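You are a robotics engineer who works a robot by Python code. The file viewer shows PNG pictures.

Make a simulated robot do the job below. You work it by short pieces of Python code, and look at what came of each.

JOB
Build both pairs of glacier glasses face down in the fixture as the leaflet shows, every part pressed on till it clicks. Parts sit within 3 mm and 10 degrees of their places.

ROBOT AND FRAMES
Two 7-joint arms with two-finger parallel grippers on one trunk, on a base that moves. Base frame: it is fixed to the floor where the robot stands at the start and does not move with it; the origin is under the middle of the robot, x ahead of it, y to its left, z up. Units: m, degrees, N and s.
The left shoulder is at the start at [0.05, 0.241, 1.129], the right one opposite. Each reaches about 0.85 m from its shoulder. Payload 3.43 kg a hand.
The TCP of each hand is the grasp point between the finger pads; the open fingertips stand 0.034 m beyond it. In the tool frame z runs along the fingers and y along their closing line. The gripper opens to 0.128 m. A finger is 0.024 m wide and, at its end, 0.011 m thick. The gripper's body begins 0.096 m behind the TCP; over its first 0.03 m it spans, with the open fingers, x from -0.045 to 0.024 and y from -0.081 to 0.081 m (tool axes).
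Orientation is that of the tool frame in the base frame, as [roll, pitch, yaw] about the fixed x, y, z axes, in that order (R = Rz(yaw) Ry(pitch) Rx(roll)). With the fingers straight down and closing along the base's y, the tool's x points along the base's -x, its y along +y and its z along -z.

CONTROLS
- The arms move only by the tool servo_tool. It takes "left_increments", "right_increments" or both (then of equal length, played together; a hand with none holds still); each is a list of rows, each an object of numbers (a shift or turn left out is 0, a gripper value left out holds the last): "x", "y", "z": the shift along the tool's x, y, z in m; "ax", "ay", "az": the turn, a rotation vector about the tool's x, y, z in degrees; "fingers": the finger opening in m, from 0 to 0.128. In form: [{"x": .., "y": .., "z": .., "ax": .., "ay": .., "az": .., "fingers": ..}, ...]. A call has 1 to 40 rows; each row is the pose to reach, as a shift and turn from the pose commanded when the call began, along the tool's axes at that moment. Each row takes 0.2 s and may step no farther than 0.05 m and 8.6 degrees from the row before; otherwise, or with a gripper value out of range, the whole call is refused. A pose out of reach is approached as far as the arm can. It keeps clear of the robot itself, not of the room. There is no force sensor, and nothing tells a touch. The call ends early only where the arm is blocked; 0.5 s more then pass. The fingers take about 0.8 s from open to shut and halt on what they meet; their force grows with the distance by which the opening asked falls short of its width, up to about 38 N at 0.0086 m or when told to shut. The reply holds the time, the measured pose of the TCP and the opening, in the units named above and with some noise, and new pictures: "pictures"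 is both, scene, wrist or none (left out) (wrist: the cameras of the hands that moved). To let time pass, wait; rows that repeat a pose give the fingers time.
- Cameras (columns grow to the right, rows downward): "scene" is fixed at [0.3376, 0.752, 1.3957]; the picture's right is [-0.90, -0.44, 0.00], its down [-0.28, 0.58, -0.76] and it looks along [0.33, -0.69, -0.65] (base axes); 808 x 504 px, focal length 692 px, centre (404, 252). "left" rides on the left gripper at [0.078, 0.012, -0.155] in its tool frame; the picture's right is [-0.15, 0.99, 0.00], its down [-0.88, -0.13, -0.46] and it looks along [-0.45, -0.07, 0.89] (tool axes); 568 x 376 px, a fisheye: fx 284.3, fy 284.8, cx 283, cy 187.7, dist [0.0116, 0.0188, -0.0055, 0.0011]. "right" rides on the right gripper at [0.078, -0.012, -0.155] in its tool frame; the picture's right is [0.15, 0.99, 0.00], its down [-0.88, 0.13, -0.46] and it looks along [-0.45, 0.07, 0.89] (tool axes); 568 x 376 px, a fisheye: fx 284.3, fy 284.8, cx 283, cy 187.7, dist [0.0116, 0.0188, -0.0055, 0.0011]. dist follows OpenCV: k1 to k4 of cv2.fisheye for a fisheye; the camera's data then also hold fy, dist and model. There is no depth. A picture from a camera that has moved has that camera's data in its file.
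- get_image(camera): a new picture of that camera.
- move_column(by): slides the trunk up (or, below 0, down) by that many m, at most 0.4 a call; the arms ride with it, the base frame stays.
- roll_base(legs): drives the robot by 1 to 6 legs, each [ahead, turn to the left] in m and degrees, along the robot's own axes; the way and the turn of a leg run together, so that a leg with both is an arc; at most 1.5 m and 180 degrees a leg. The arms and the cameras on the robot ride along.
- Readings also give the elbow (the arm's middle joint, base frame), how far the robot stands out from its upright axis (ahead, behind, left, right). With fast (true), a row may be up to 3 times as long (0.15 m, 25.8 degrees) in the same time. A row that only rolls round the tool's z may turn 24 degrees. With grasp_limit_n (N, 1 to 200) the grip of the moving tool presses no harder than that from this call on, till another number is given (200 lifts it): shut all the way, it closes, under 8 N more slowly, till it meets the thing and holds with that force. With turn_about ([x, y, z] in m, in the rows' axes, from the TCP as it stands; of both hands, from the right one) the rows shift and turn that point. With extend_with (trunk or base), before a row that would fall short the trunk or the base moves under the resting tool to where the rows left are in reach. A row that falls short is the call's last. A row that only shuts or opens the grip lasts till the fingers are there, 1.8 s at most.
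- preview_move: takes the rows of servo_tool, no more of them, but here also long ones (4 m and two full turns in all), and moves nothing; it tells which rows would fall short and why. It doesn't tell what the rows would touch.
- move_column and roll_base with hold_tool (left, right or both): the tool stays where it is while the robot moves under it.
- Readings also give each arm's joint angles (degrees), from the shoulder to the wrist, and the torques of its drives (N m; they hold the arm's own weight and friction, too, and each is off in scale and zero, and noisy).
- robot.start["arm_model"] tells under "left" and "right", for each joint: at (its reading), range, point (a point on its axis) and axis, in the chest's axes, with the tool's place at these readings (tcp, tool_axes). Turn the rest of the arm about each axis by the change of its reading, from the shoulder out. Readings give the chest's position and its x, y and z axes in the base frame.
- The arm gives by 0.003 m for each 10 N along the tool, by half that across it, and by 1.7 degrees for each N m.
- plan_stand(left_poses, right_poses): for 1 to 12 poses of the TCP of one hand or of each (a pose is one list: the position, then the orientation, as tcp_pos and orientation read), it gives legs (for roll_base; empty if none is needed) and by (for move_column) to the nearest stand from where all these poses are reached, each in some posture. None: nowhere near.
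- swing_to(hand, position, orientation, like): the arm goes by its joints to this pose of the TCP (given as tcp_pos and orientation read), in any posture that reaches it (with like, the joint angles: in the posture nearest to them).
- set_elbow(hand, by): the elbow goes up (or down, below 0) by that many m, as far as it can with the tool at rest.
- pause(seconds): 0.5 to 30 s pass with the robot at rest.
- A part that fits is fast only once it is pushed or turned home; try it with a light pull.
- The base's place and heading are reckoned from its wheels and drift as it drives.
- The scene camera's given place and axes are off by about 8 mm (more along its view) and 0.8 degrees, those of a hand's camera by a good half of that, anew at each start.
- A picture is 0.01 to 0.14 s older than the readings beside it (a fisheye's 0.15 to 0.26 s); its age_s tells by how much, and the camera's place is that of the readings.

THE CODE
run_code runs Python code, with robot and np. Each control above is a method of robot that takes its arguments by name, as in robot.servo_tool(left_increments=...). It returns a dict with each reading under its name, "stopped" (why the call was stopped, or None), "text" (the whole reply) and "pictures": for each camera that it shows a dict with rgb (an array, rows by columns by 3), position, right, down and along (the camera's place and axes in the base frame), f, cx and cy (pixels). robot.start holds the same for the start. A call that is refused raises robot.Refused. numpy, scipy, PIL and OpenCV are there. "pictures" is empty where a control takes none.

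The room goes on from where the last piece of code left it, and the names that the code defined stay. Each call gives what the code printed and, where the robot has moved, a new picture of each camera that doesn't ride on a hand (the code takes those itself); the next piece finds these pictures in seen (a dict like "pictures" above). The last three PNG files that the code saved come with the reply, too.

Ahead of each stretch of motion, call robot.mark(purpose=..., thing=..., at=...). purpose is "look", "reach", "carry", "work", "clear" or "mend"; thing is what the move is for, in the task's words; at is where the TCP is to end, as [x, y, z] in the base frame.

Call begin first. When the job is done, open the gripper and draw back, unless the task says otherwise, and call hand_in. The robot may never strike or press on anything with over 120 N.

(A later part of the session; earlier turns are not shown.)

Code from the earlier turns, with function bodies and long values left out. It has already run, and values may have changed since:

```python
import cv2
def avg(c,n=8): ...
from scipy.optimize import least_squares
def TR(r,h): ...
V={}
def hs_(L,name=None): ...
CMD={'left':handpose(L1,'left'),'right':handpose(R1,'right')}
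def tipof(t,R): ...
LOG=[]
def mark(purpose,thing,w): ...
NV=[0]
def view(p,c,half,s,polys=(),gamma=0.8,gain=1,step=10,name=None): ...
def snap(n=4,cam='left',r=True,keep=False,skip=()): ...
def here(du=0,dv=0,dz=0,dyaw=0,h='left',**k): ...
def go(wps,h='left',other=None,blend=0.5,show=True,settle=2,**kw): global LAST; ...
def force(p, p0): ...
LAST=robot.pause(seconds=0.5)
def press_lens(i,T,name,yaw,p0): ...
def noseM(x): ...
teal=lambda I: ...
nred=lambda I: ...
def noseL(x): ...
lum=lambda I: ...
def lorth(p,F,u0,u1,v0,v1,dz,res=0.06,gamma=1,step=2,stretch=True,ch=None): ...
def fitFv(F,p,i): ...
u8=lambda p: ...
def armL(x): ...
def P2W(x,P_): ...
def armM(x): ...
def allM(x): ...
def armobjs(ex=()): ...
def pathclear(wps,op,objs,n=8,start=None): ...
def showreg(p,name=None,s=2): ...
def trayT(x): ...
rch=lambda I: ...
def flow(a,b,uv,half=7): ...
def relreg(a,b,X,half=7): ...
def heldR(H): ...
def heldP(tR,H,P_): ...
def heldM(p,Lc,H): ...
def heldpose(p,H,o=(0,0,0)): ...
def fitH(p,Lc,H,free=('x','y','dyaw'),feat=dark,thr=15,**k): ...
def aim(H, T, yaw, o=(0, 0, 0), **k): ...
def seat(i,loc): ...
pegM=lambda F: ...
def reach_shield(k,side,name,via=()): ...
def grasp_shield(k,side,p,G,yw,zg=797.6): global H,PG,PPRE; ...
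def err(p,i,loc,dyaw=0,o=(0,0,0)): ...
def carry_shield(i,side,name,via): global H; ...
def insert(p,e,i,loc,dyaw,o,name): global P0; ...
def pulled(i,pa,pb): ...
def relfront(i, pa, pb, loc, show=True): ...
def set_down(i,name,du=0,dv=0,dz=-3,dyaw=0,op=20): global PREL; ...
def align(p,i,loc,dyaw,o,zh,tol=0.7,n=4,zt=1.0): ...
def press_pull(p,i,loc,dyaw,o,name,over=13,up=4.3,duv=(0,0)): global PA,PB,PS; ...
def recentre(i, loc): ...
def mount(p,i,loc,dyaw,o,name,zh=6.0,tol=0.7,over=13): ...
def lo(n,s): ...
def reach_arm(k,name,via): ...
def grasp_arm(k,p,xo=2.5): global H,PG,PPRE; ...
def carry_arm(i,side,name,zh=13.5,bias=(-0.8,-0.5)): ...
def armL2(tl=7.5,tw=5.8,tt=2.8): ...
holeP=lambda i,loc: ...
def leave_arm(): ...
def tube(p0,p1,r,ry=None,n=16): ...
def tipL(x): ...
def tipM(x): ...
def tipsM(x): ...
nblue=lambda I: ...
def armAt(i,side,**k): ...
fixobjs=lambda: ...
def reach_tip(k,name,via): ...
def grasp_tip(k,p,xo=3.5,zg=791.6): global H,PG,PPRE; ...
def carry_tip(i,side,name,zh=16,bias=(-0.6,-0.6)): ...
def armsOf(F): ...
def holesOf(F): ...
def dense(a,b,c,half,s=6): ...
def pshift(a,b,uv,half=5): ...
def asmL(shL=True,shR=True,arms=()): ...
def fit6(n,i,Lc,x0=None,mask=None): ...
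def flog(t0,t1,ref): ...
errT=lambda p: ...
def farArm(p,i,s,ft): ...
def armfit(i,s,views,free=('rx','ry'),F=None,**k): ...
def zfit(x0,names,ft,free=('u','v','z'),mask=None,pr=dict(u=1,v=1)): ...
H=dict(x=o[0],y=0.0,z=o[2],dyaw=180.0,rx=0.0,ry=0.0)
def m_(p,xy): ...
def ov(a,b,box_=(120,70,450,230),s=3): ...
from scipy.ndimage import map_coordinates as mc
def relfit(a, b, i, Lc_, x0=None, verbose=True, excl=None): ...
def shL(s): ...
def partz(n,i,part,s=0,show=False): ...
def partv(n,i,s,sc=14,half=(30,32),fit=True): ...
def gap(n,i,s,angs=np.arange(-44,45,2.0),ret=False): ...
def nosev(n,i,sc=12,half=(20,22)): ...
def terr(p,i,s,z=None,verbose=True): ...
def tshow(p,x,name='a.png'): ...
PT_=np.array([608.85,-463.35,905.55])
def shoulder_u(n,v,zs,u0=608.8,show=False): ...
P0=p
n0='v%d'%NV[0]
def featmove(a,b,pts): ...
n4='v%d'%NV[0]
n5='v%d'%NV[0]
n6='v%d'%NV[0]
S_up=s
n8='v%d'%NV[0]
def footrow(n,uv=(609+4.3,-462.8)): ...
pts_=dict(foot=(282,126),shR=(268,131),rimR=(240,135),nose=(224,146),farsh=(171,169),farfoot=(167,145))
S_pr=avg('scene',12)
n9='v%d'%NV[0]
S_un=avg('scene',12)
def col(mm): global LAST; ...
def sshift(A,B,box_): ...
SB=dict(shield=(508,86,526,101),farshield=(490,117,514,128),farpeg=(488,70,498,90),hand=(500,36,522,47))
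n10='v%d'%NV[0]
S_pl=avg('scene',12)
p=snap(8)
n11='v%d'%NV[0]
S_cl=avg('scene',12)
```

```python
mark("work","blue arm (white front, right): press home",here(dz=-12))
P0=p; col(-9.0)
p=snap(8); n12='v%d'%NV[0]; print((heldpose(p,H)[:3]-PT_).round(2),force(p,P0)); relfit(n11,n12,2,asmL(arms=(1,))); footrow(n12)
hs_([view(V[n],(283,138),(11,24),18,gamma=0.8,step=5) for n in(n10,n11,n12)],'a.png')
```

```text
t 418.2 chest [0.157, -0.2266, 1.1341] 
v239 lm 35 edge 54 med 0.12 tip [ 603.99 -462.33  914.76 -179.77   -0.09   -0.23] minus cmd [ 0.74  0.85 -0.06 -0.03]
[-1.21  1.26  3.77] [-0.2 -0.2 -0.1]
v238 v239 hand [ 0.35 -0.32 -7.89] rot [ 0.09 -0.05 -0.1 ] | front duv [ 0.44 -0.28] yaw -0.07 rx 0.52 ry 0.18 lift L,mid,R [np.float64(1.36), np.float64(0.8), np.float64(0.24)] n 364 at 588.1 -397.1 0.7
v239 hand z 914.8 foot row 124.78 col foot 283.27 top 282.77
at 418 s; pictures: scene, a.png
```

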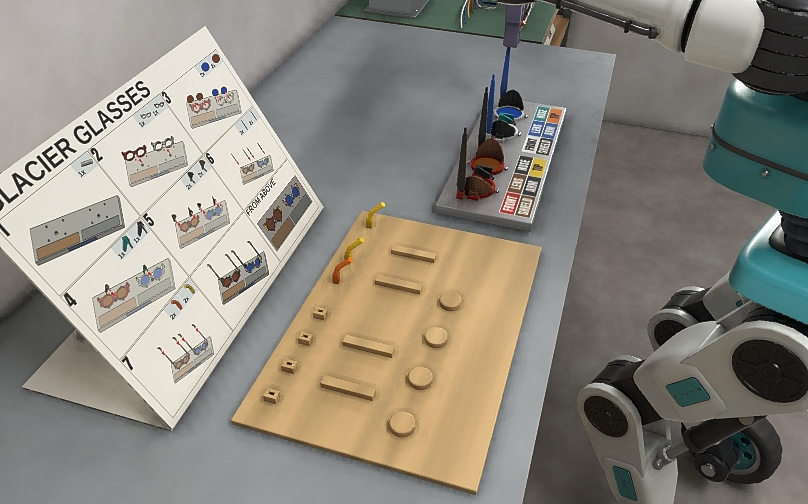

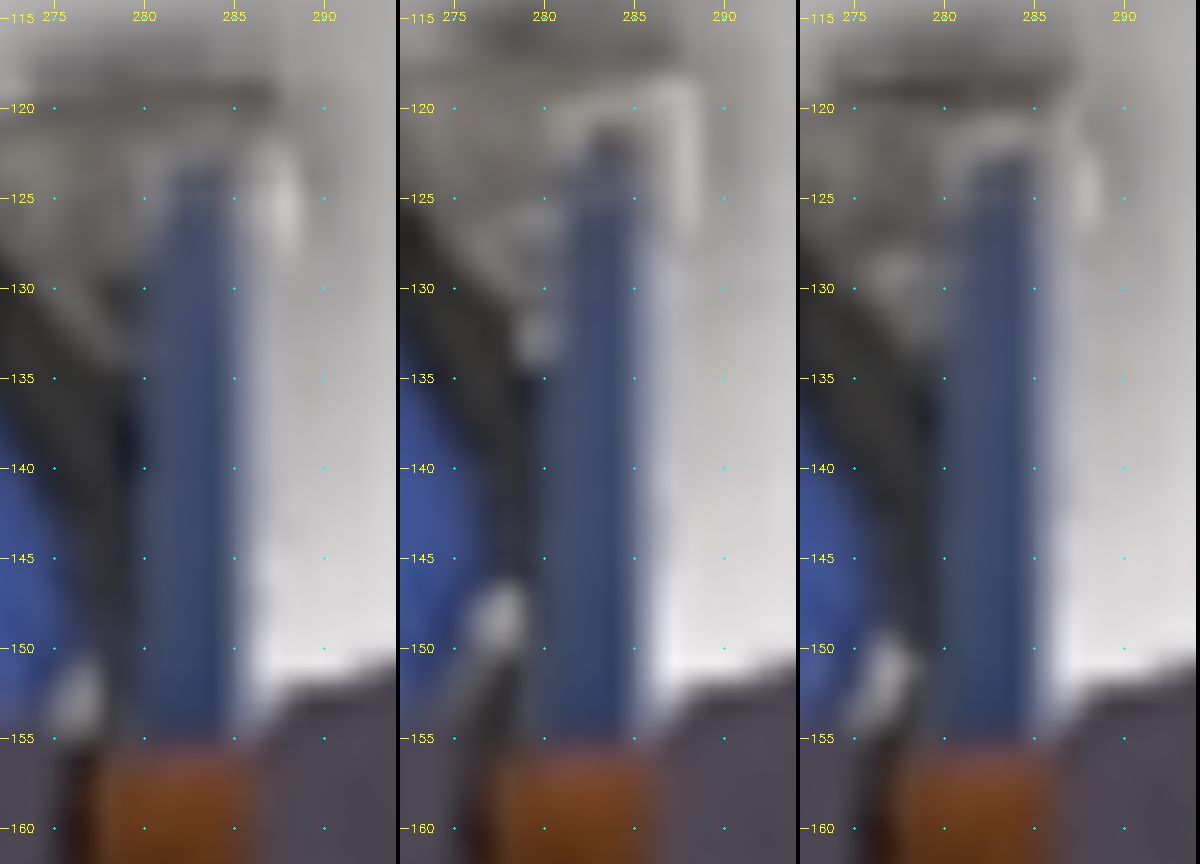

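```python
P0=p; col(-13.5)
p=snap(8); n13='v%d'%NV[0]; print((heldpose(p,H)[:3]-PT_).round(2),force(p,P0)); relfit(n12,n13,2,asmL(arms=(1,))); footrow(n13)
print({k:pshift(n4,n13,uv,4)[0] for k,uv in pts_.items()})
S_pr2=avg('scene',12); print({k:sshift(S_cl,S_pr2,b) for k,b in SB.items() if k!='hand'})
hs_([view(V[n],(283,138),(11,24),18,gamma=0.8,step=5) for n in(n5,n8,n13)],'a.png')
```

```text
t 419.2 chest [0.1557, -0.2264, 1.1207] 
v240 lm 37 edge 52 med 0.12 tip [ 604.03 -463.28  910.62 -179.78   -0.38   -0.67] minus cmd [ 0.77 -0.1   9.31 -0.05]
[-1.15  0.27 -0.35] [ -3.9   7.4 -16. ]
v239 v240 hand [ 0.03 -0.95 -4.13] rot [-0.01 -0.29 -0.44] | front duv [ 0.24 -0.32] yaw 0.03 rx 0.71 ry 0.17 lift L,mid,R [np.float64(1.87), np.float64(1.1), np.float64(0.34)] n 392 at 587.5 -396.7 -0.0
v240 hand z 910.6 foot row 124.94 col foot 282.06 top 282.29
{'foot': [-0.1, -1.18], 'shR': [-0.33, -1.16], 'rimR': [-0.29, -0.1], 'nose': [0.19, -0.32], 'farsh': [0.44, -0.02], 'farfoot': [0.46, 0.16]}
{'shield': ([-0.05, -0.11], 0.02), 'farshield': ([-0.03, -0.56], 0.24), 'farpeg': ([-0.06, -1.15], 0.05)}
at 419 s; pictures: scene, a.png
```

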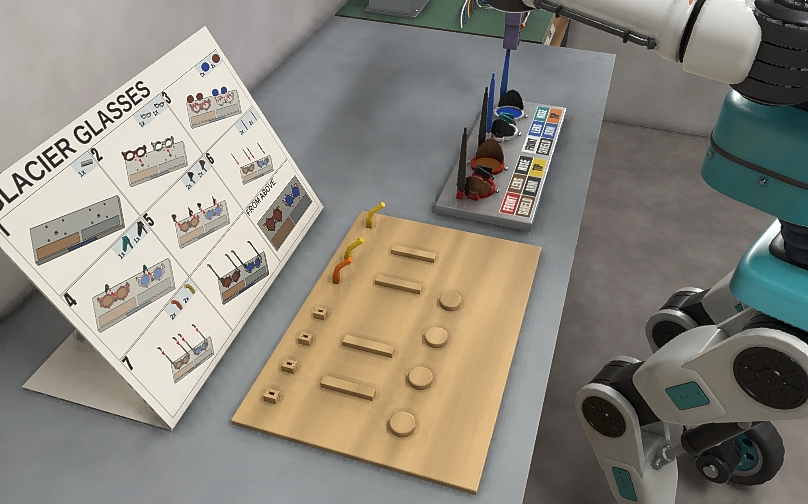

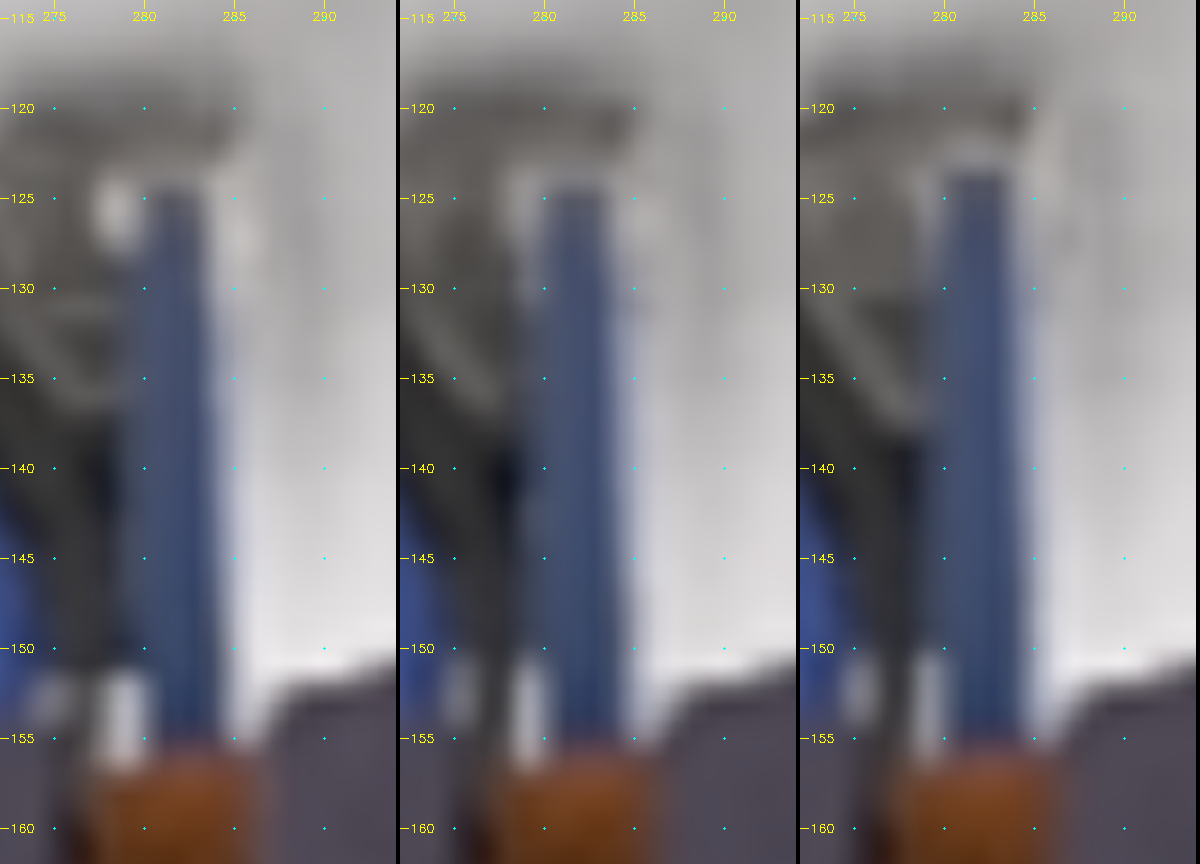

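```python
print(tipof(*TR(LAST,'left')).round(2), p['raw'].round(2), V[n4]['raw'].round(2), V[n5]['raw'].round(2), V[n8]['raw'].round(2))
go([here(dz=-2.5,sp=10)],blend=0.1,settle=2)
p=snap(8); n14='v%d'%NV[0]; print((heldpose(p,H)[:3]-PT_).round(2),force(p,P0),p['raw'].round(2)); relfit(n13,n14,2,asmL(arms=(1,))); footrow(n14)
print({k:pshift(n13,n14,uv,4)[0] for k,uv in pts_.items()})
S_pr3=avg('scene',12); print({k:sshift(S_pr2,S_pr3,b) for k,b in SB.items()})
def edgerow(S,c0,c1,r0,r1):
    g=S['rgb'].astype(float)[r0:r1,c0:c1].mean((1,2)); lo,hi=g[:2].mean(),g[-2:].mean(); return round(r0+((hi-g)/(hi-lo)).sum(),2)
print([edgerow(S,511,516,42,54) for S in(S_pr,S_un,S_pl,S_pr2,S_pr3)])
```

```text
[ 600.81 -463.29  911.4  -179.93   -0.5    -0.6 ] [ 602.72 -462.32  912.15 -179.86   -0.48   -0.63] [ 603.85 -462.73  910.89 -179.93   -0.47   -0.46] [ 603.56 -463.18  910.82 -179.89   -0.52   -0.51] [ 602.39 -465.09  912.4  -179.85   -0.32   -0.41]
t 420.1 rows 4 cmd [ 603.3 -463.2  898.8 -179.7] read [ 601.4 -463.7  911.2 -179.8] w 0.0063 q [92, 8, -81, 68, 88, -98, -94] chest 1.1208
v241 lm 36 edge 50 med 0.11 tip [ 604.39 -464.06  909.82 -179.83   -0.61   -0.93] minus cmd [ 1.14 -0.87 11.01 -0.09]
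[-0.76 -0.54 -1.13] [ -2.2   4.9 -23.6] [ 601.93 -463.73  911.3  -179.84   -0.64   -0.86]
v240 v241 hand [ 0.37 -0.78 -0.8 ] rot [-0.05 -0.23 -0.26] | front duv [ 0.11 -0.18] yaw 0.02 rx 0.51 ry 0.30 lift L,mid,R [np.float64(1.07), np.float64(0.52), np.float64(-0.03)] n 371 at 588.5 -396.8 1.1
v241 hand z 909.8 foot row 125.90 col foot 280.81 top 281.83
{'foot': [-1.19, 1.38], 'shR': [-0.71, 1.79], 'rimR': [-0.73, 0.84], 'nose': [-1.09, 1.23], 'farsh': [-1.08, 1.76], 'farfoot': [-1.09, 1.25]}
{'shield': ([-0.02, -0.05], 0.01), 'farshield': ([0.36, 0.0], 0.32), 'farpeg': ([-0.09, -0.49], 0.07), 'hand': ([-0.25, -0.07], 0.12)}
[np.float64(49.42), np.float64(50.13), np.float64(48.98), np.float64(50.02), np.float64(50.12)]
at 420 s; pictures: scene
```

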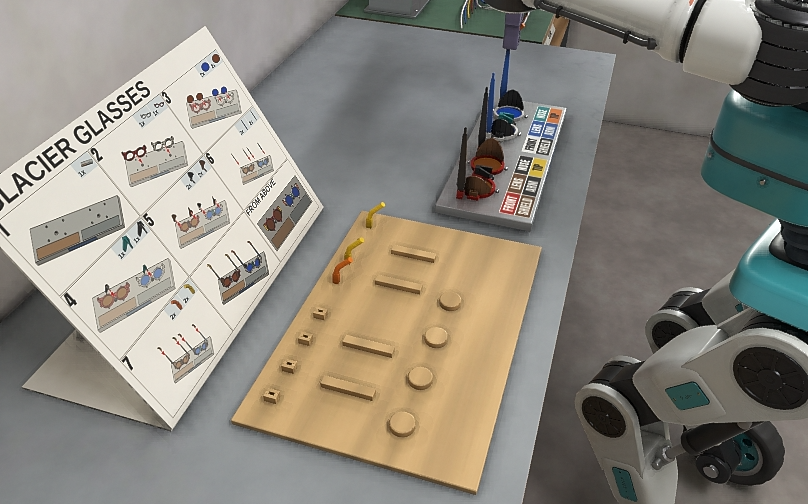

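```python
mark("work","blue arm and orange tip (white front, right): light pull",here(dz=13))
col(10.5)
p=snap(8); n15='v%d'%NV[0]; print((heldpose(p,H)[:3]-PT_).round(2),force(p,P0)); relfit(n12,n15,2,asmL(arms=(1,))); footrow(n15)
S_un2=avg('scene',12); print({k:sshift(S_cl,S_un2,b) for k,b in SB.items() if k!='hand'},edgerow(S_un2,511,516,42,54))
```

```text
t 420.9 chest [0.1568, -0.2272, 1.1307] 
v242 lm 37 edge 53 med 0.13 tip [ 604.42 -462.28  909.58 -179.84   -0.14   -0.32] minus cmd [ 1.17  0.91  0.26 -0.1 ]
[-0.78  1.31 -1.4 ] [ 0.7  0.  -5.1]
v239 v242 hand [ 0.43  0.06 -5.18] rot [-0.07 -0.05 -0.09] | front duv [-0.12  0.14] yaw -0.05 rx 0.80 ry 0.47 lift L,mid,R [np.float64(0.91), np.float64(0.05), np.float64(-0.82)] n 392 at 587.5 -396.7 -0.0
v242 hand z 909.6 foot row 125.04 col foot 283.10 top 282.64
{'shield': ([-0.02, -0.07], 0.02), 'farshield': ([-0.01, -0.49], 0.21), 'farpeg': ([-0.26, -0.89], 0.1)} 50.18
at 421 s; pictures: scene
```

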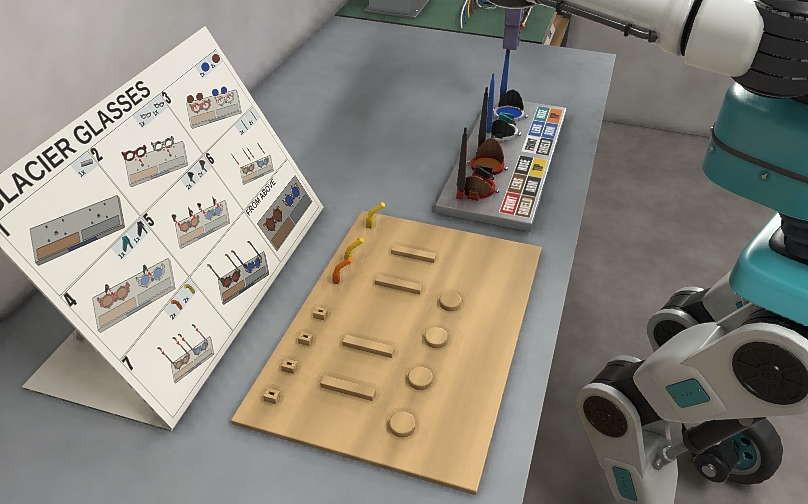

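```python
col(3.0)
p=snap(8); n16='v%d'%NV[0]; print((heldpose(p,H)[:3]-PT_).round(2),force(p,P0)); relfit(n12,n16,2,asmL(arms=(1,))); footrow(n16)
S_pl2=avg('scene',12); print({k:sshift(S_cl,S_pl2,b) for k,b in SB.items() if k!='hand'},edgerow(S_pl2,511,516,42,54))
hs_([cv2.resize(u8(q)[30:135,480:535],None,fx=9,fy=9,interpolation=cv2.INTER_CUBIC) for q in(S_un,S_pl,S_pl2)],'a.png')
```

```text
t 421.7 chest [0.157, -0.2272, 1.1308] 
v243 lm 37 edge 53 med 0.10 tip [ 604.46 -462.1   910.26 -179.81   -0.03   -0.25] minus cmd [ 1.21  1.09 -2.05 -0.07]
[-0.75  1.49 -0.73] [-1.5  3.   0.3]
v239 v243 hand [ 0.47  0.24 -4.49] rot [-0.04  0.06 -0.02] | front duv [-0.26  0.33] yaw -0.05 rx 0.53 ry 0.29 lift L,mid,R [np.float64(-0.04), np.float64(-0.61), np.float64(-1.18)] n 392 at 587.5 -396.7 -0.0
v243 hand z 910.3 foot row 125.01 col foot 283.07 top 282.67
{'shield': ([-0.04, -0.02], 0.02), 'farshield': ([-0.06, -0.05], 0.14), 'farpeg': ([-0.01, 0.04], 0.02)} 50.05
at 422 s; pictures: scene, a.png
```

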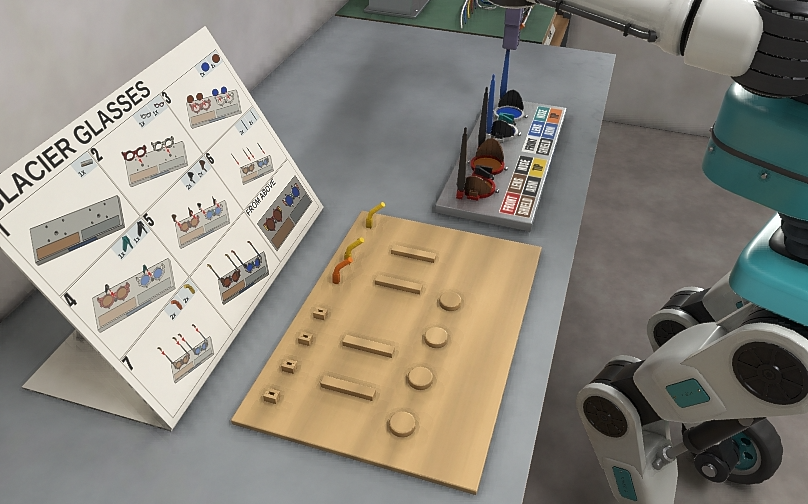

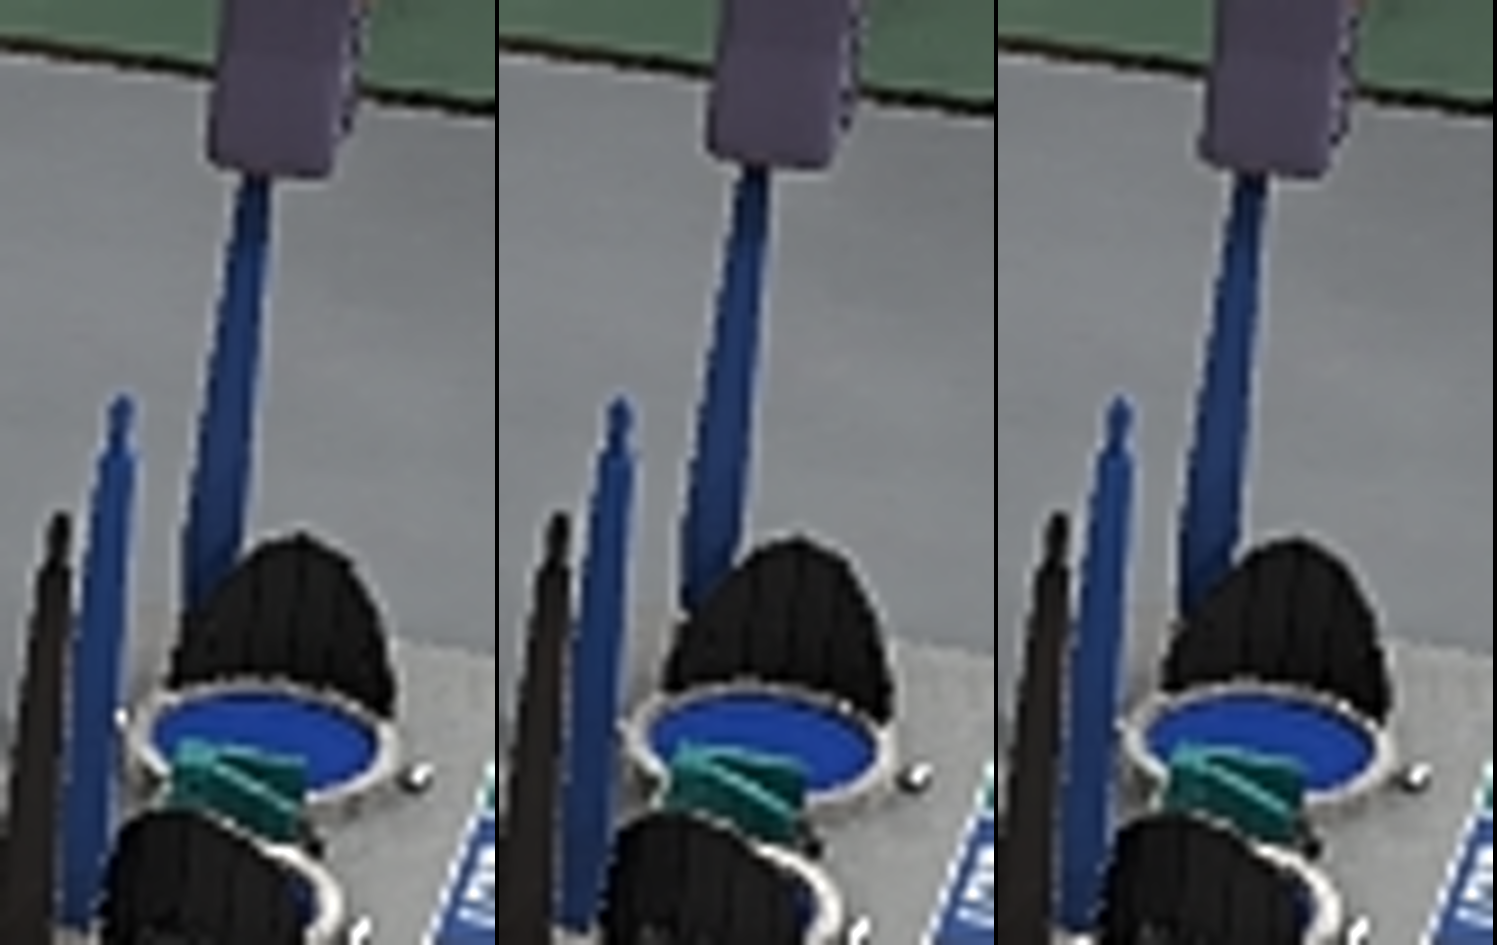

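```python
S_rest=S_pl2
go([here(dz=0.8,sp=3)],blend=0.1,settle=2)
p=snap(8); n17='v%d'%NV[0]; print((heldpose(p,H)[:3]-PT_).round(2),force(p,P0)); relfit(n16,n17,2,asmL(arms=(1,))); footrow(n17)
S_pl2=avg('scene',12); print({k:sshift(S_rest,S_pl2,b) for k,b in SB.items() if k!='hand'},edgerow(S_pl2,511,516,42,54))
hs_([cv2.resize(u8(q)[30:135,480:535],None,fx=9,fy=9,interpolation=cv2.INTER_CUBIC) for q in(S_rest,S_pl,S_pl2)],'a.png')
```

```text
t 422.6 rows 4 cmd [ 603.3 -463.2  913.1 -179.7] read [ 600.6 -461.8  912.9 -179.9] w 0.0063 q [91, 8, -82, 68, 88, -98, -94] chest 1.1308
v244 lm 36 edge 54 med 0.12 tip [ 604.38 -462.12  912.01 -179.78   -0.07   -0.24] minus cmd [ 1.12  1.07 -1.11 -0.05]
[-0.83  1.47  1.02] [ 0.1  0.7 -0.4]
v243 v244 hand [-0.09 -0.02  1.75] rot [ 0.02 -0.04  0.01] | front duv [ 0.26 -0.07] yaw 0.10 rx -0.13 ry -0.14 lift L,mid,R [np.float64(-0.06), np.float64(0.08), np.float64(0.22)] n 360 at 588.6 -396.7 1.1
v244 hand z 912.0 foot row 125.01 col foot 283.00 top 282.60
{'shield': ([-0.06, 0.03], 0.02), 'farshield': ([-0.03, 0.0], 0.13), 'farpeg': ([0.02, 0.03], 0.04)} 49.1
at 423 s; pictures: scene, a.png
```

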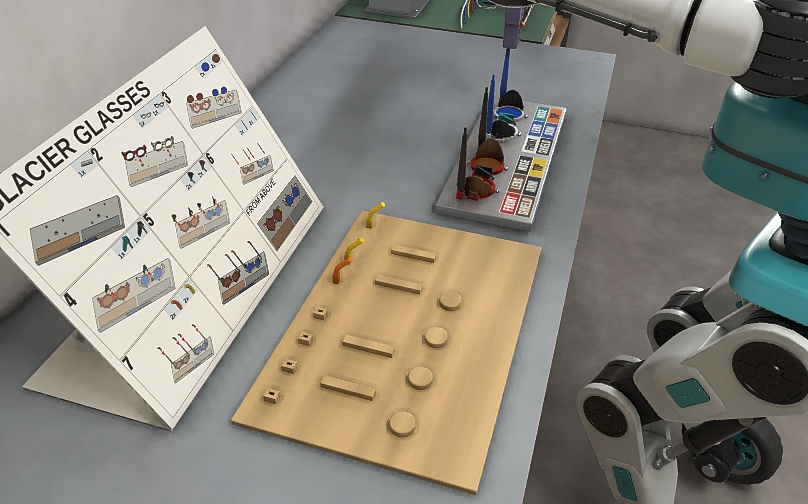

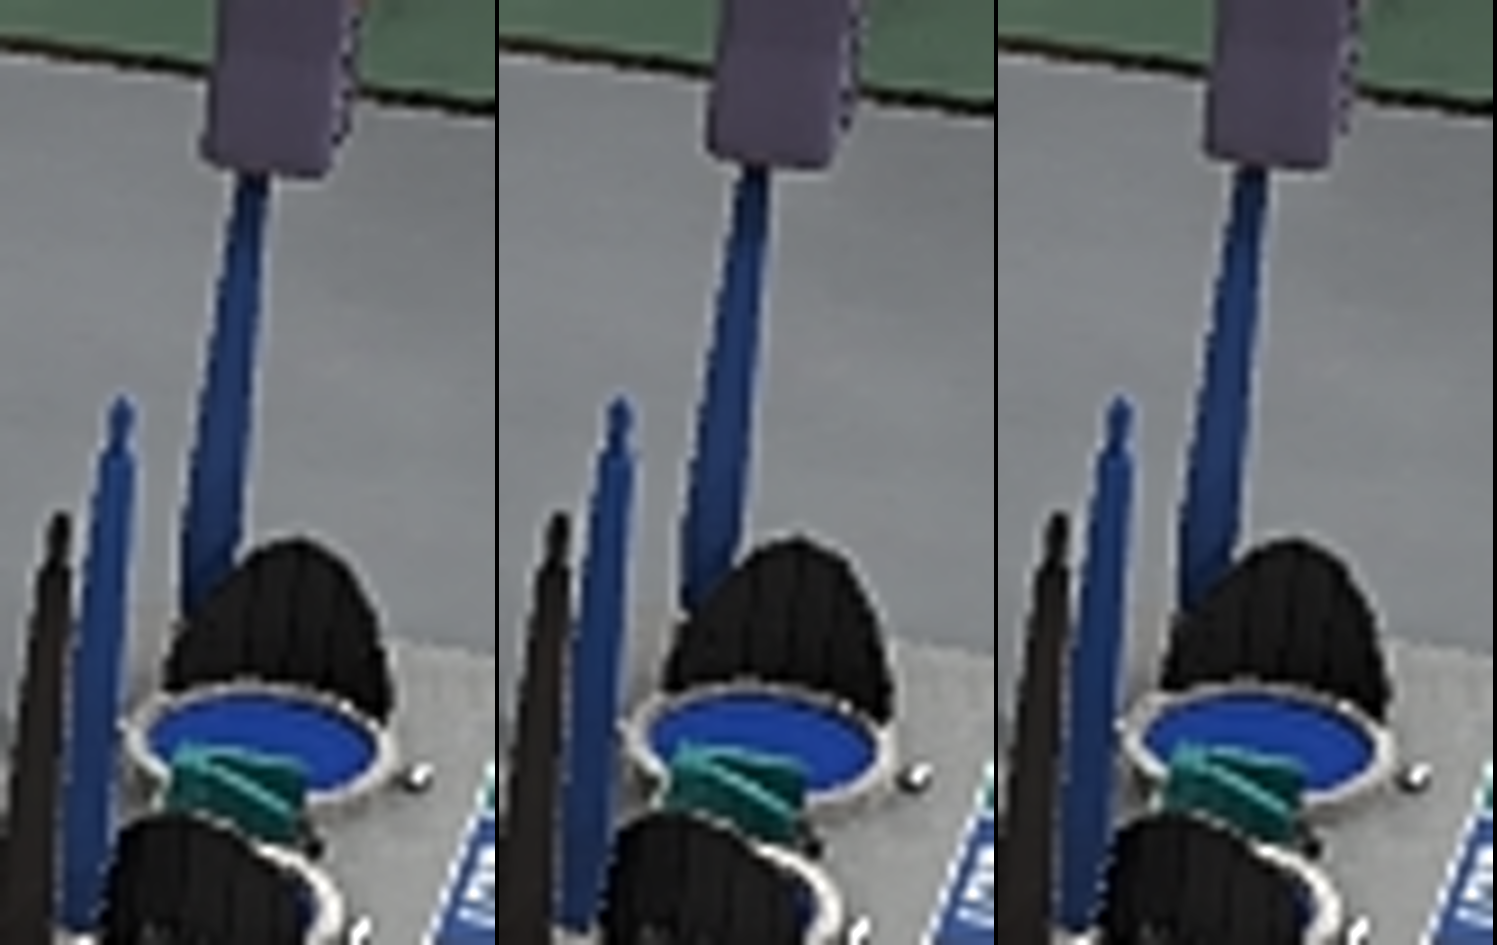

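```python
p=snap(16); n17='v%d'%NV[0]
hs_([view(V[n],(283,135),(11,24),18,gamma=0.8,step=5) for n in(n9,n10,n16,n17)],'a.png')
S_pl2=avg('scene',24)
hs_([cv2.resize((np.clip(q['rgb']/255,0,1)**0.6*255).astype(np.uint8)[84:108,495:512],None,fx=22,fy=22,interpolation=cv2.INTER_NEAREST) for q in(S_un,S_pl,S_cl,S_rest,S_pl2)],'b.png')
for lab_,S in dict(un=S_un,pl=S_pl,cl=S_cl,rest=S_rest,pl2=S_pl2,pr2=S_pr2,pr3=S_pr3,un2=S_un2).items():
    I=S['rgb']; b=np.clip(I[...,2]-I[...,0]-8,0,None); print(lab_,'blue sum by row',b[93:103,499:508].sum(1).round(0).tolist(),'| top',b[48:70,503:515].sum().round(0))
```

```text
v245 lm 37 edge 54 med 0.12 tip [ 604.35 -462.09  911.98 -179.78   -0.07   -0.24] minus cmd [ 1.1   1.1  -1.14 -0.04]
un blue sum by row [152.0, 112.0, 72.0, 39.0, 13.0, 0.0, 0.0, 0.0, 0.0, 0.0] | top 3852.0
pl blue sum by row [151.0, 114.0, 77.0, 39.0, 9.0, 0.0, 0.0, 0.0, 0.0, 0.0] | top 3902.0
cl blue sum by row [96.0, 58.0, 19.0, 0.0, 0.0, 0.0, 0.0, 0.0, 0.0, 0.0] | top 5377.0
rest blue sum by row [160.0, 120.0, 81.0, 44.0, 15.0, 0.0, 0.0, 0.0, 0.0, 0.0] | top 3743.0
pl2 blue sum by row [152.0, 115.0, 75.0, 39.0, 12.0, 0.0, 0.0, 0.0, 0.0, 0.0] | top 3937.0
pr2 blue sum by row [156.0, 114.0, 77.0, 43.0, 16.0, 0.0, 0.0, 0.0, 0.0, 0.0] | top 4392.0
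pr3 blue sum by row [169.0, 122.0, 80.0, 45.0, 18.0, 0.0, 0.0, 0.0, 0.0, 0.0] | top 4531.0
un2 blue sum by row [152.0, 114.0, 79.0, 44.0, 15.0, 0.0, 0.0, 0.0, 0.0, 0.0] | top 3649.0
at 423 s; pictures: a.png, b.png
```

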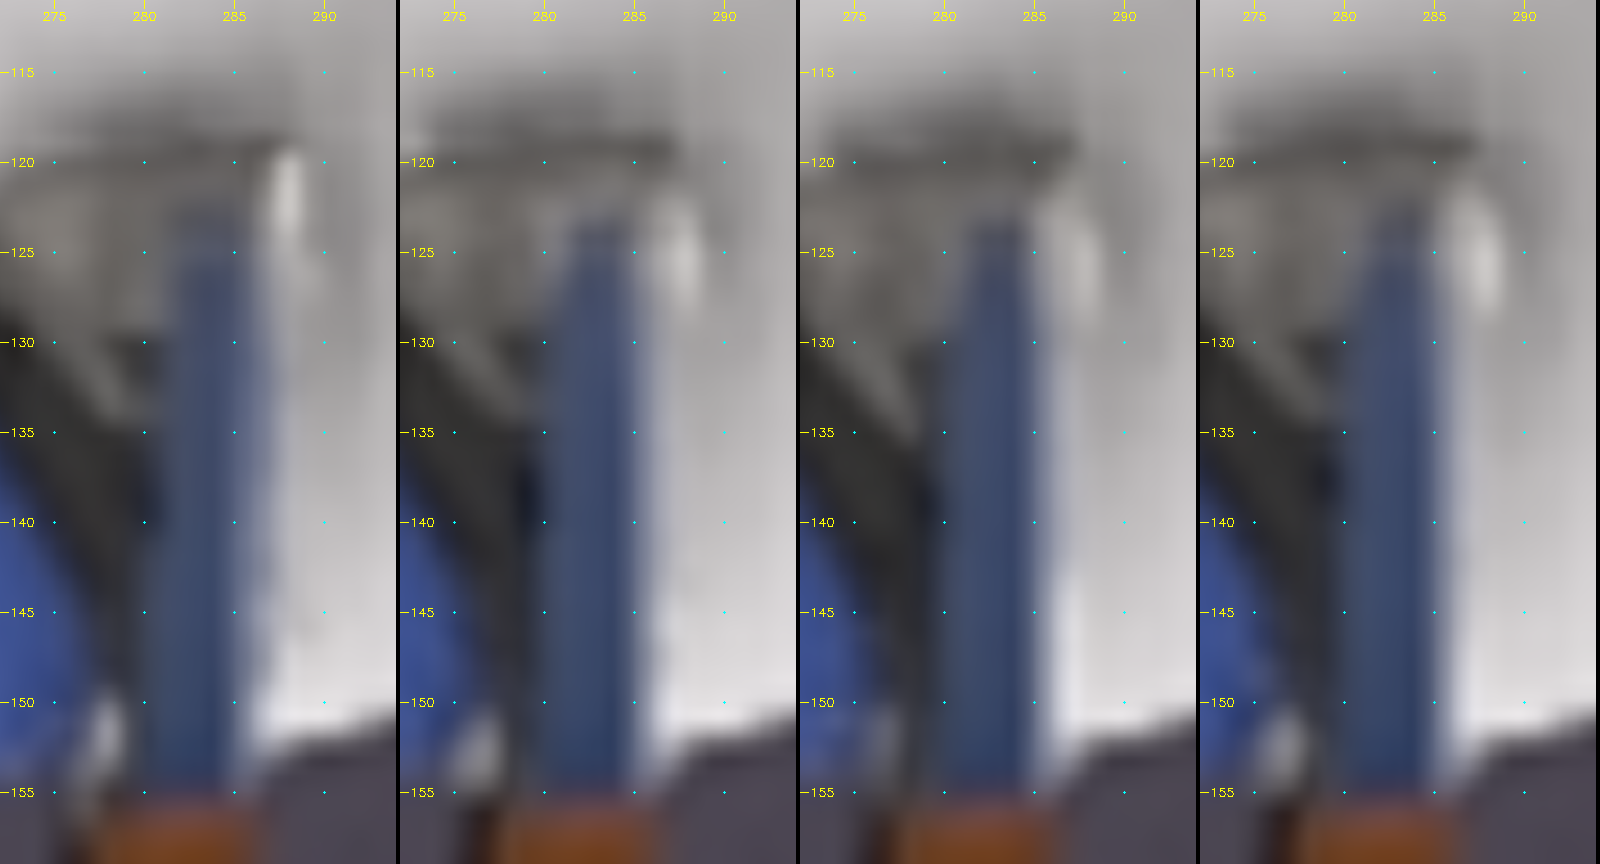

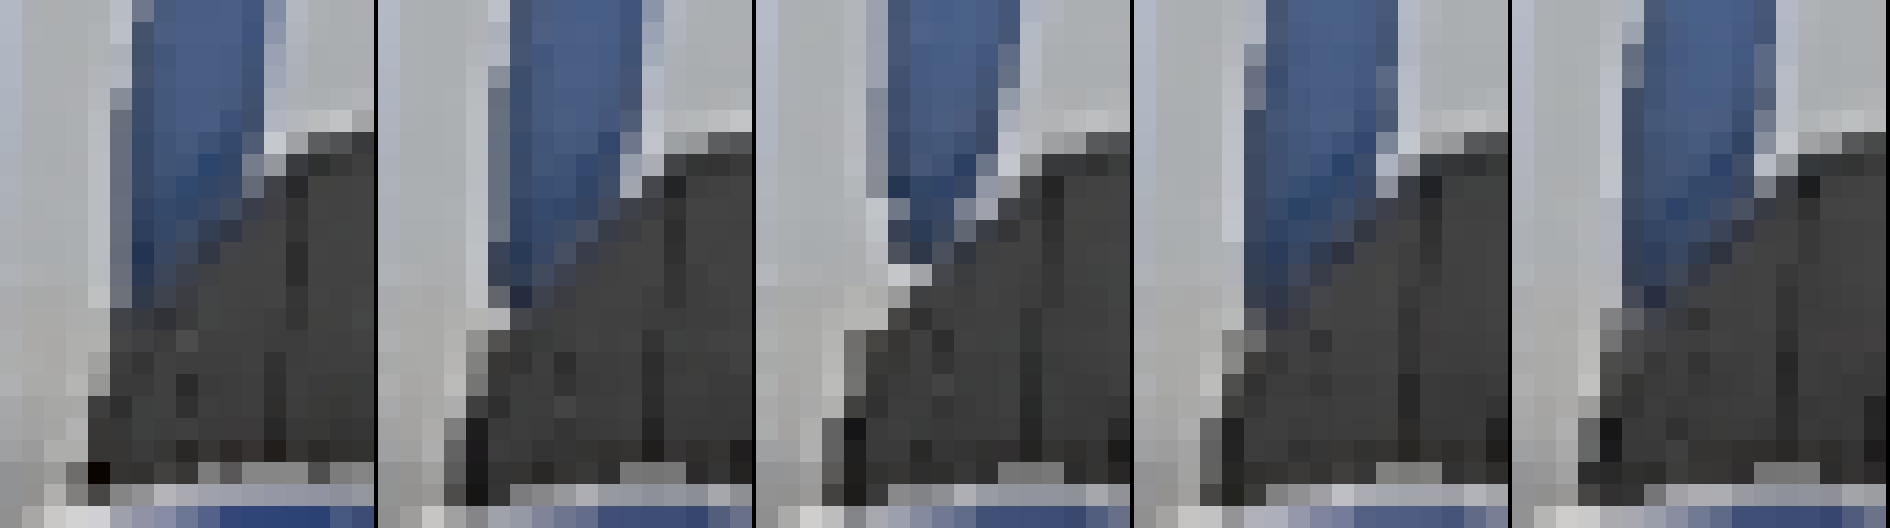

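```python
mark("mend","blue arm (white front, right): lift clear",here(dz=16))
col(16.0); r=robot.pause(seconds=2.0); LAST=r
p=snap(8); n18='v%d'%NV[0]; print((heldpose(p,H)[:3]-PT_).round(2),force(p,P0)); relfit(n17,n18,2,asmL(arms=(1,))); footrow(n18)
S_cl2=avg('scene',16); print({k:sshift(S_rest,S_cl2,b) for k,b in SB.items() if k!='hand'})
hs_([view(V[n],(283,138),(11,24),18,gamma=0.8,step=5) for n in(n11,n18)]+[cv2.resize((np.clip(S_cl2['rgb']/255,0,1)**0.6*255).astype(np.uint8)[70:118,492:516],None,fx=18,fy=18,interpolation=cv2.INTER_CUBIC)],'a.png')
```

```text
t 423.5 chest [0.157, -0.2271, 1.1473] 
v246 lm 37 edge 71 med 0.11 tip [ 604.2  -462.32  927.64 -179.82   -0.07   -0.21] minus cmd [ 0.94  0.87 -1.47 -0.08]
[-1.01  1.27 16.65] [-0.2  1.6 -0.7]
v245 v246 hand [-0.15 -0.23 15.66] rot [-0.03  0.01  0.04] | front duv [ 0.1  -0.25] yaw 0.24 rx -0.07 ry 0.03 lift L,mid,R [np.float64(0.24), np.float64(0.31), np.float64(0.39)] n 365 at 588.8 -396.8 1.3
v246 hand z 927.6 foot row 123.31 col foot 282.86 top 282.70
{'shield': ([-0.21, -0.03], 0.02), 'farshield': ([0.01, -0.03], 0.16), 'farpeg': ([0.06, 0.14], 0.07)}
at 425 s; pictures: scene, a.png
```

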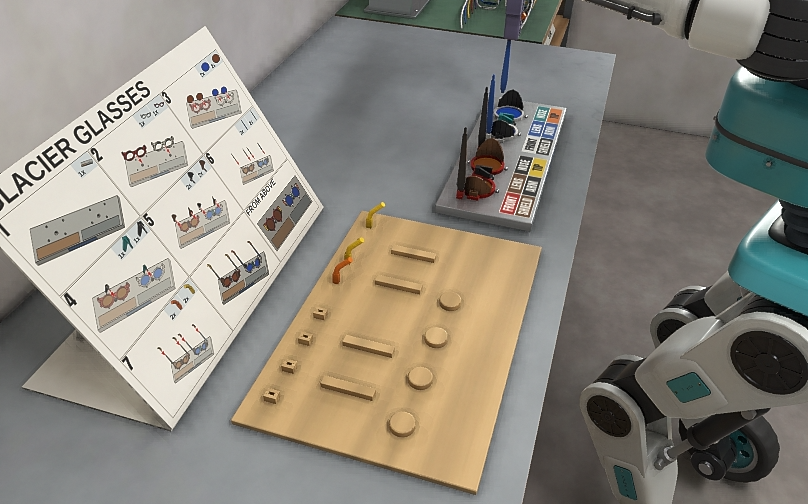

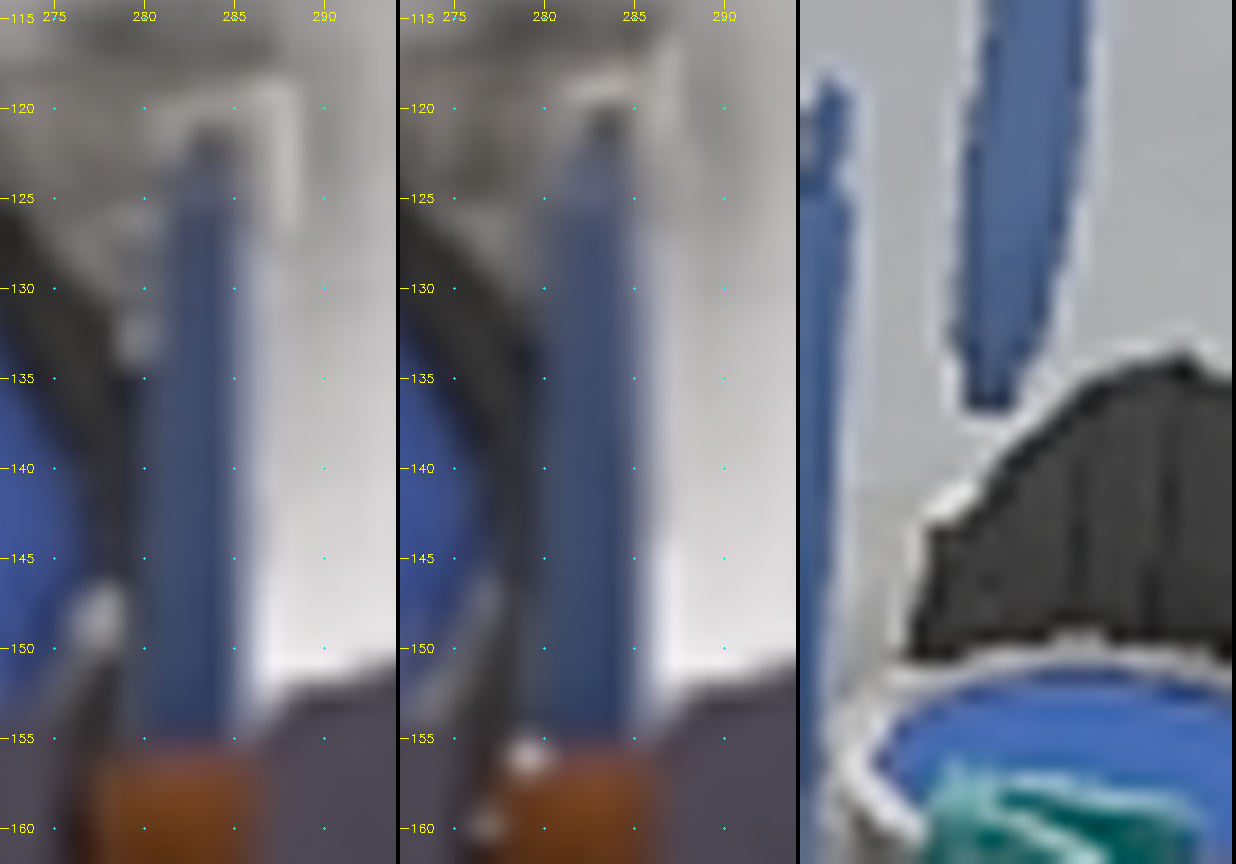

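```python
mark("work","blue arm (white front, right): press home",here(dz=-17.5))
P0=p; col(-15.0)
p=snap(8); n19='v%d'%NV[0]; print((heldpose(p,H)[:3]-PT_).round(2),force(p,P0)); footrow(n19)
S1_=avg('scene',12); print({k:sshift(S_cl2,S1_,b) for k,b in SB.items() if k!='hand'},edgerow(S1_,511,516,42,54))
hs_([view(V[n],(283,138),(11,24),18,gamma=0.8,step=5) for n in(n12,n19)],'a.png')
```

```text
t 426.2 chest [0.1576, -0.2274, 1.1339] 
v247 lm 36 edge 53 med 0.11 tip [ 604.2  -462.5   912.88 -179.83   -0.02   -0.19] minus cmd [ 0.95  0.69 -1.24 -0.09]
[-1.01  1.09  1.88] [-2.   3.1  2.3]
v247 hand z 912.9 foot row 124.13 col foot 282.73 top 282.64
{'shield': ([-0.14, -0.03], 0.02), 'farshield': ([-0.01, 0.01], 0.1), 'farpeg': ([0.03, 0.08], 0.04)} 48.98
at 426 s; pictures: scene, a.png
```

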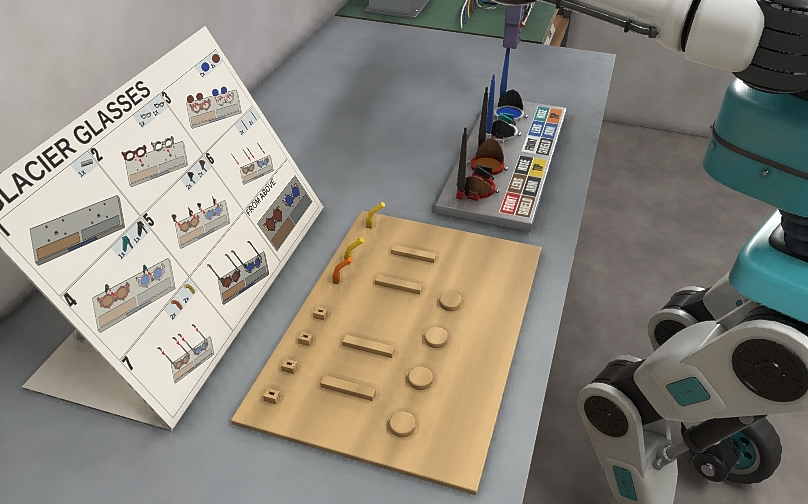

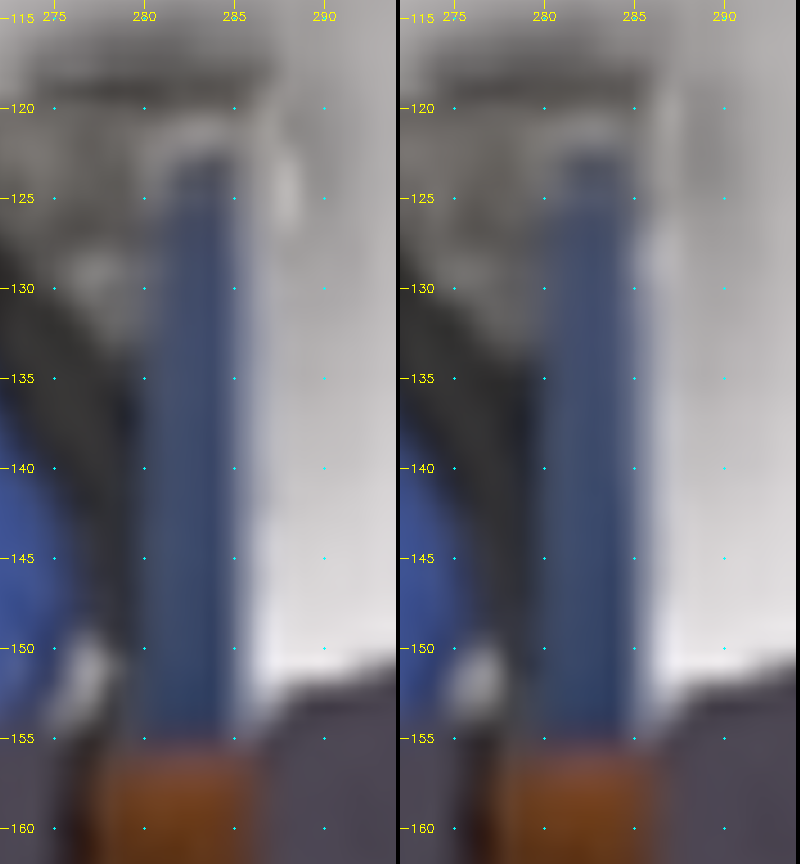

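```python
P0=p
def stepz(dz,ref,du=0,dv=0):
    go([here(dz=dz,du=du,dv=dv,sp=8)],blend=0.05,settle=2,show=False)
    p=snap(6); S=avg('scene',10); d={k:sshift(ref,S,b)[0] for k,b in SB.items() if k in('shield','farpeg')}
    print('   ->',(heldpose(p,H)[:3]-PT_).round(2),'F',force(p,P0),d,'edge',edgerow(S,511,516,42,54)); return p,S
for dz in(-2.6,-1.3,-1.3):
    p,S=stepz(dz,S1_)
```

```text
v248 lm 36 edge 54 med 0.12 tip [ 604.17 -462.4   911.59 -179.79   -0.11   -0.29] minus cmd [ 0.92  0.78  0.07 -0.06]
   -> [-1.03  1.18  0.6 ] F [ 0.3 -0.  -3.3] {'shield': [-0.03, -0.05], 'farpeg': [-0.15, -0.54]} edge 49.27
v249 lm 37 edge 53 med 0.12 tip [ 603.76 -462.48  910.19 -179.81   -0.24   -0.28] minus cmd [ 0.51  0.7  -0.03 -0.07]
   -> [-1.43  1.1  -0.79] F [ 0.4 -1.1 -5.5] {'shield': [-0.09, -0.07], 'farpeg': [-0.17, -1.01]} edge 50.14
v250 lm 36 edge 54 med 0.11 tip [ 603.93 -461.69  910.07 -179.79   -0.16   -0.36] minus cmd [ 0.68  1.49  1.15 -0.05]
   -> [-1.27  1.89 -0.91] F [ 1.6 -2.5 -8.5] {'shield': [-0.05, -0.1], 'farpeg': [-0.19, -1.36]} edge 50.33
at 429 s; pictures: scene
```

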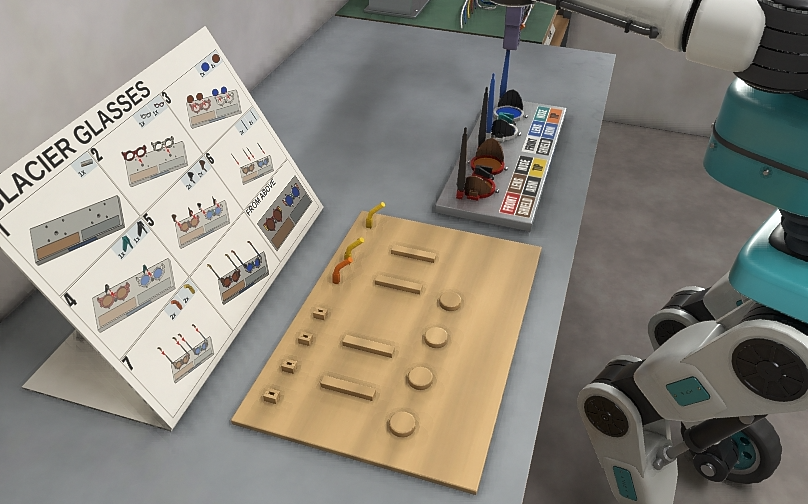

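```python
mark("work","blue arm and orange tip (white front, right): light pull",here(dz=4))
p,S=stepz(2.6,S1_); footrow('v%d'%NV[0])
p,S=stepz(1.3,S1_); footrow('v%d'%NV[0])
```

```text
v251 lm 37 edge 53 med 0.13 tip [ 604.83 -461.48  910.76 -179.81   -0.1    -0.3 ] minus cmd [ 1.58  1.71 -0.76 -0.08]
   -> [-0.37  2.11 -0.23] F [ 3.1 -6.1 -3. ] {'shield': [-0.1, 0.05], 'farpeg': [0.11, 0.04]} edge 50.27
v251 hand z 910.8 foot row 124.78 col foot 283.56 top 282.72
v252 lm 37 edge 55 med 0.10 tip [ 604.94 -462.31  911.44 -179.86   -0.04   -0.21] minus cmd [ 1.69  0.88 -1.37 -0.12]
   -> [-0.27  1.28  0.45] F [ 0.6 -1.5 -1.6] {'shield': [-0.23, -0.01], 'farpeg': [0.11, 0.05]} edge 49.15
v252 hand z 911.4 foot row 124.68 col foot 282.68 top 282.58
at 431 s; pictures: scene
```

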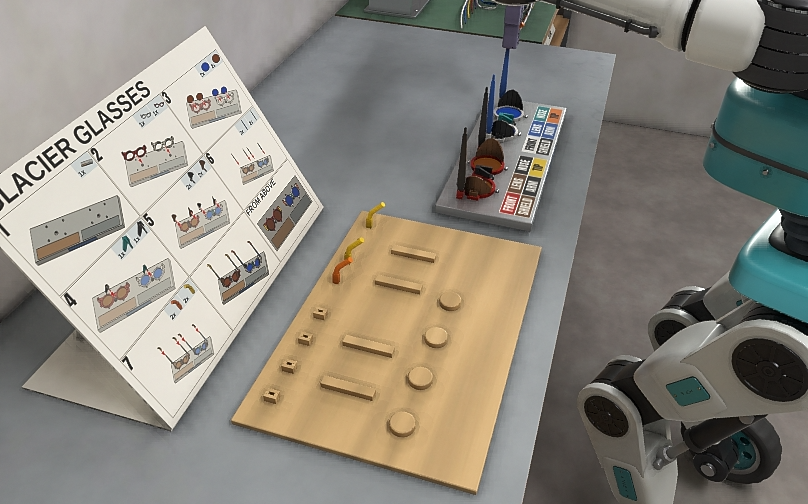

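```python
mark("work","blue arm (white front, right): press home",here(dz=-12))
go([here(dz=-12.0,du=-0.3,sp=14)],blend=0.1,settle=3,show=False)
p=snap(6); S=avg('scene',10); print((heldpose(p,H)[:3]-PT_).round(2),'F',force(p,P0),{k:sshift(S1_,S,b)[0] for k,b in SB.items() if k in('shield','farpeg')},edgerow(S,511,516,42,54)); footrow('v%d'%NV[0])
mark("work","blue arm and orange tip (white front, right): light pull",here(dz=12))
go([here(dz=9.5,dv=-0.2,sp=14),here(dz=12.2,dv=-0.2,sp=5)],blend=0.1,settle=2,show=False)
p=snap(6); S=avg('scene',10); print((heldpose(p,H)[:3]-PT_).round(2),'F',force(p,P0),{k:sshift(S1_,S,b)[0] for k,b in SB.items() if k in('shield','farpeg')},edgerow(S,511,516,42,54)); footrow('v%d'%NV[0])
```

```text
v253 lm 37 edge 52 med 0.12 tip [ 605.24 -463.7   909.99 -179.78   -0.62   -0.76] minus cmd [ 2.29 -0.51  9.17 -0.04]
[ 0.09 -0.15 -0.97] F [ -0.1  -1.6 -22.2] {'shield': [-0.32, -0.14], 'farpeg': [-0.01, -1.48]} 50.04
v253 hand z 910.0 foot row 125.49 col foot 281.07 top 281.95
v254 lm 36 edge 52 med 0.12 tip [ 603.93 -462.69  911.39 -179.8    -0.03   -0.22] minus cmd [ 0.97  0.7  -1.63 -0.06]
[-1.28  0.9   0.4 ] F [ 1.  -3.  -1.5] {'shield': [0.19, -0.41], 'farpeg': [1.08, -0.24]} 49.19
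v254 hand z 911.4 foot row 123.84 col foot 282.65 top 282.41
at 434 s; pictures: scene
```

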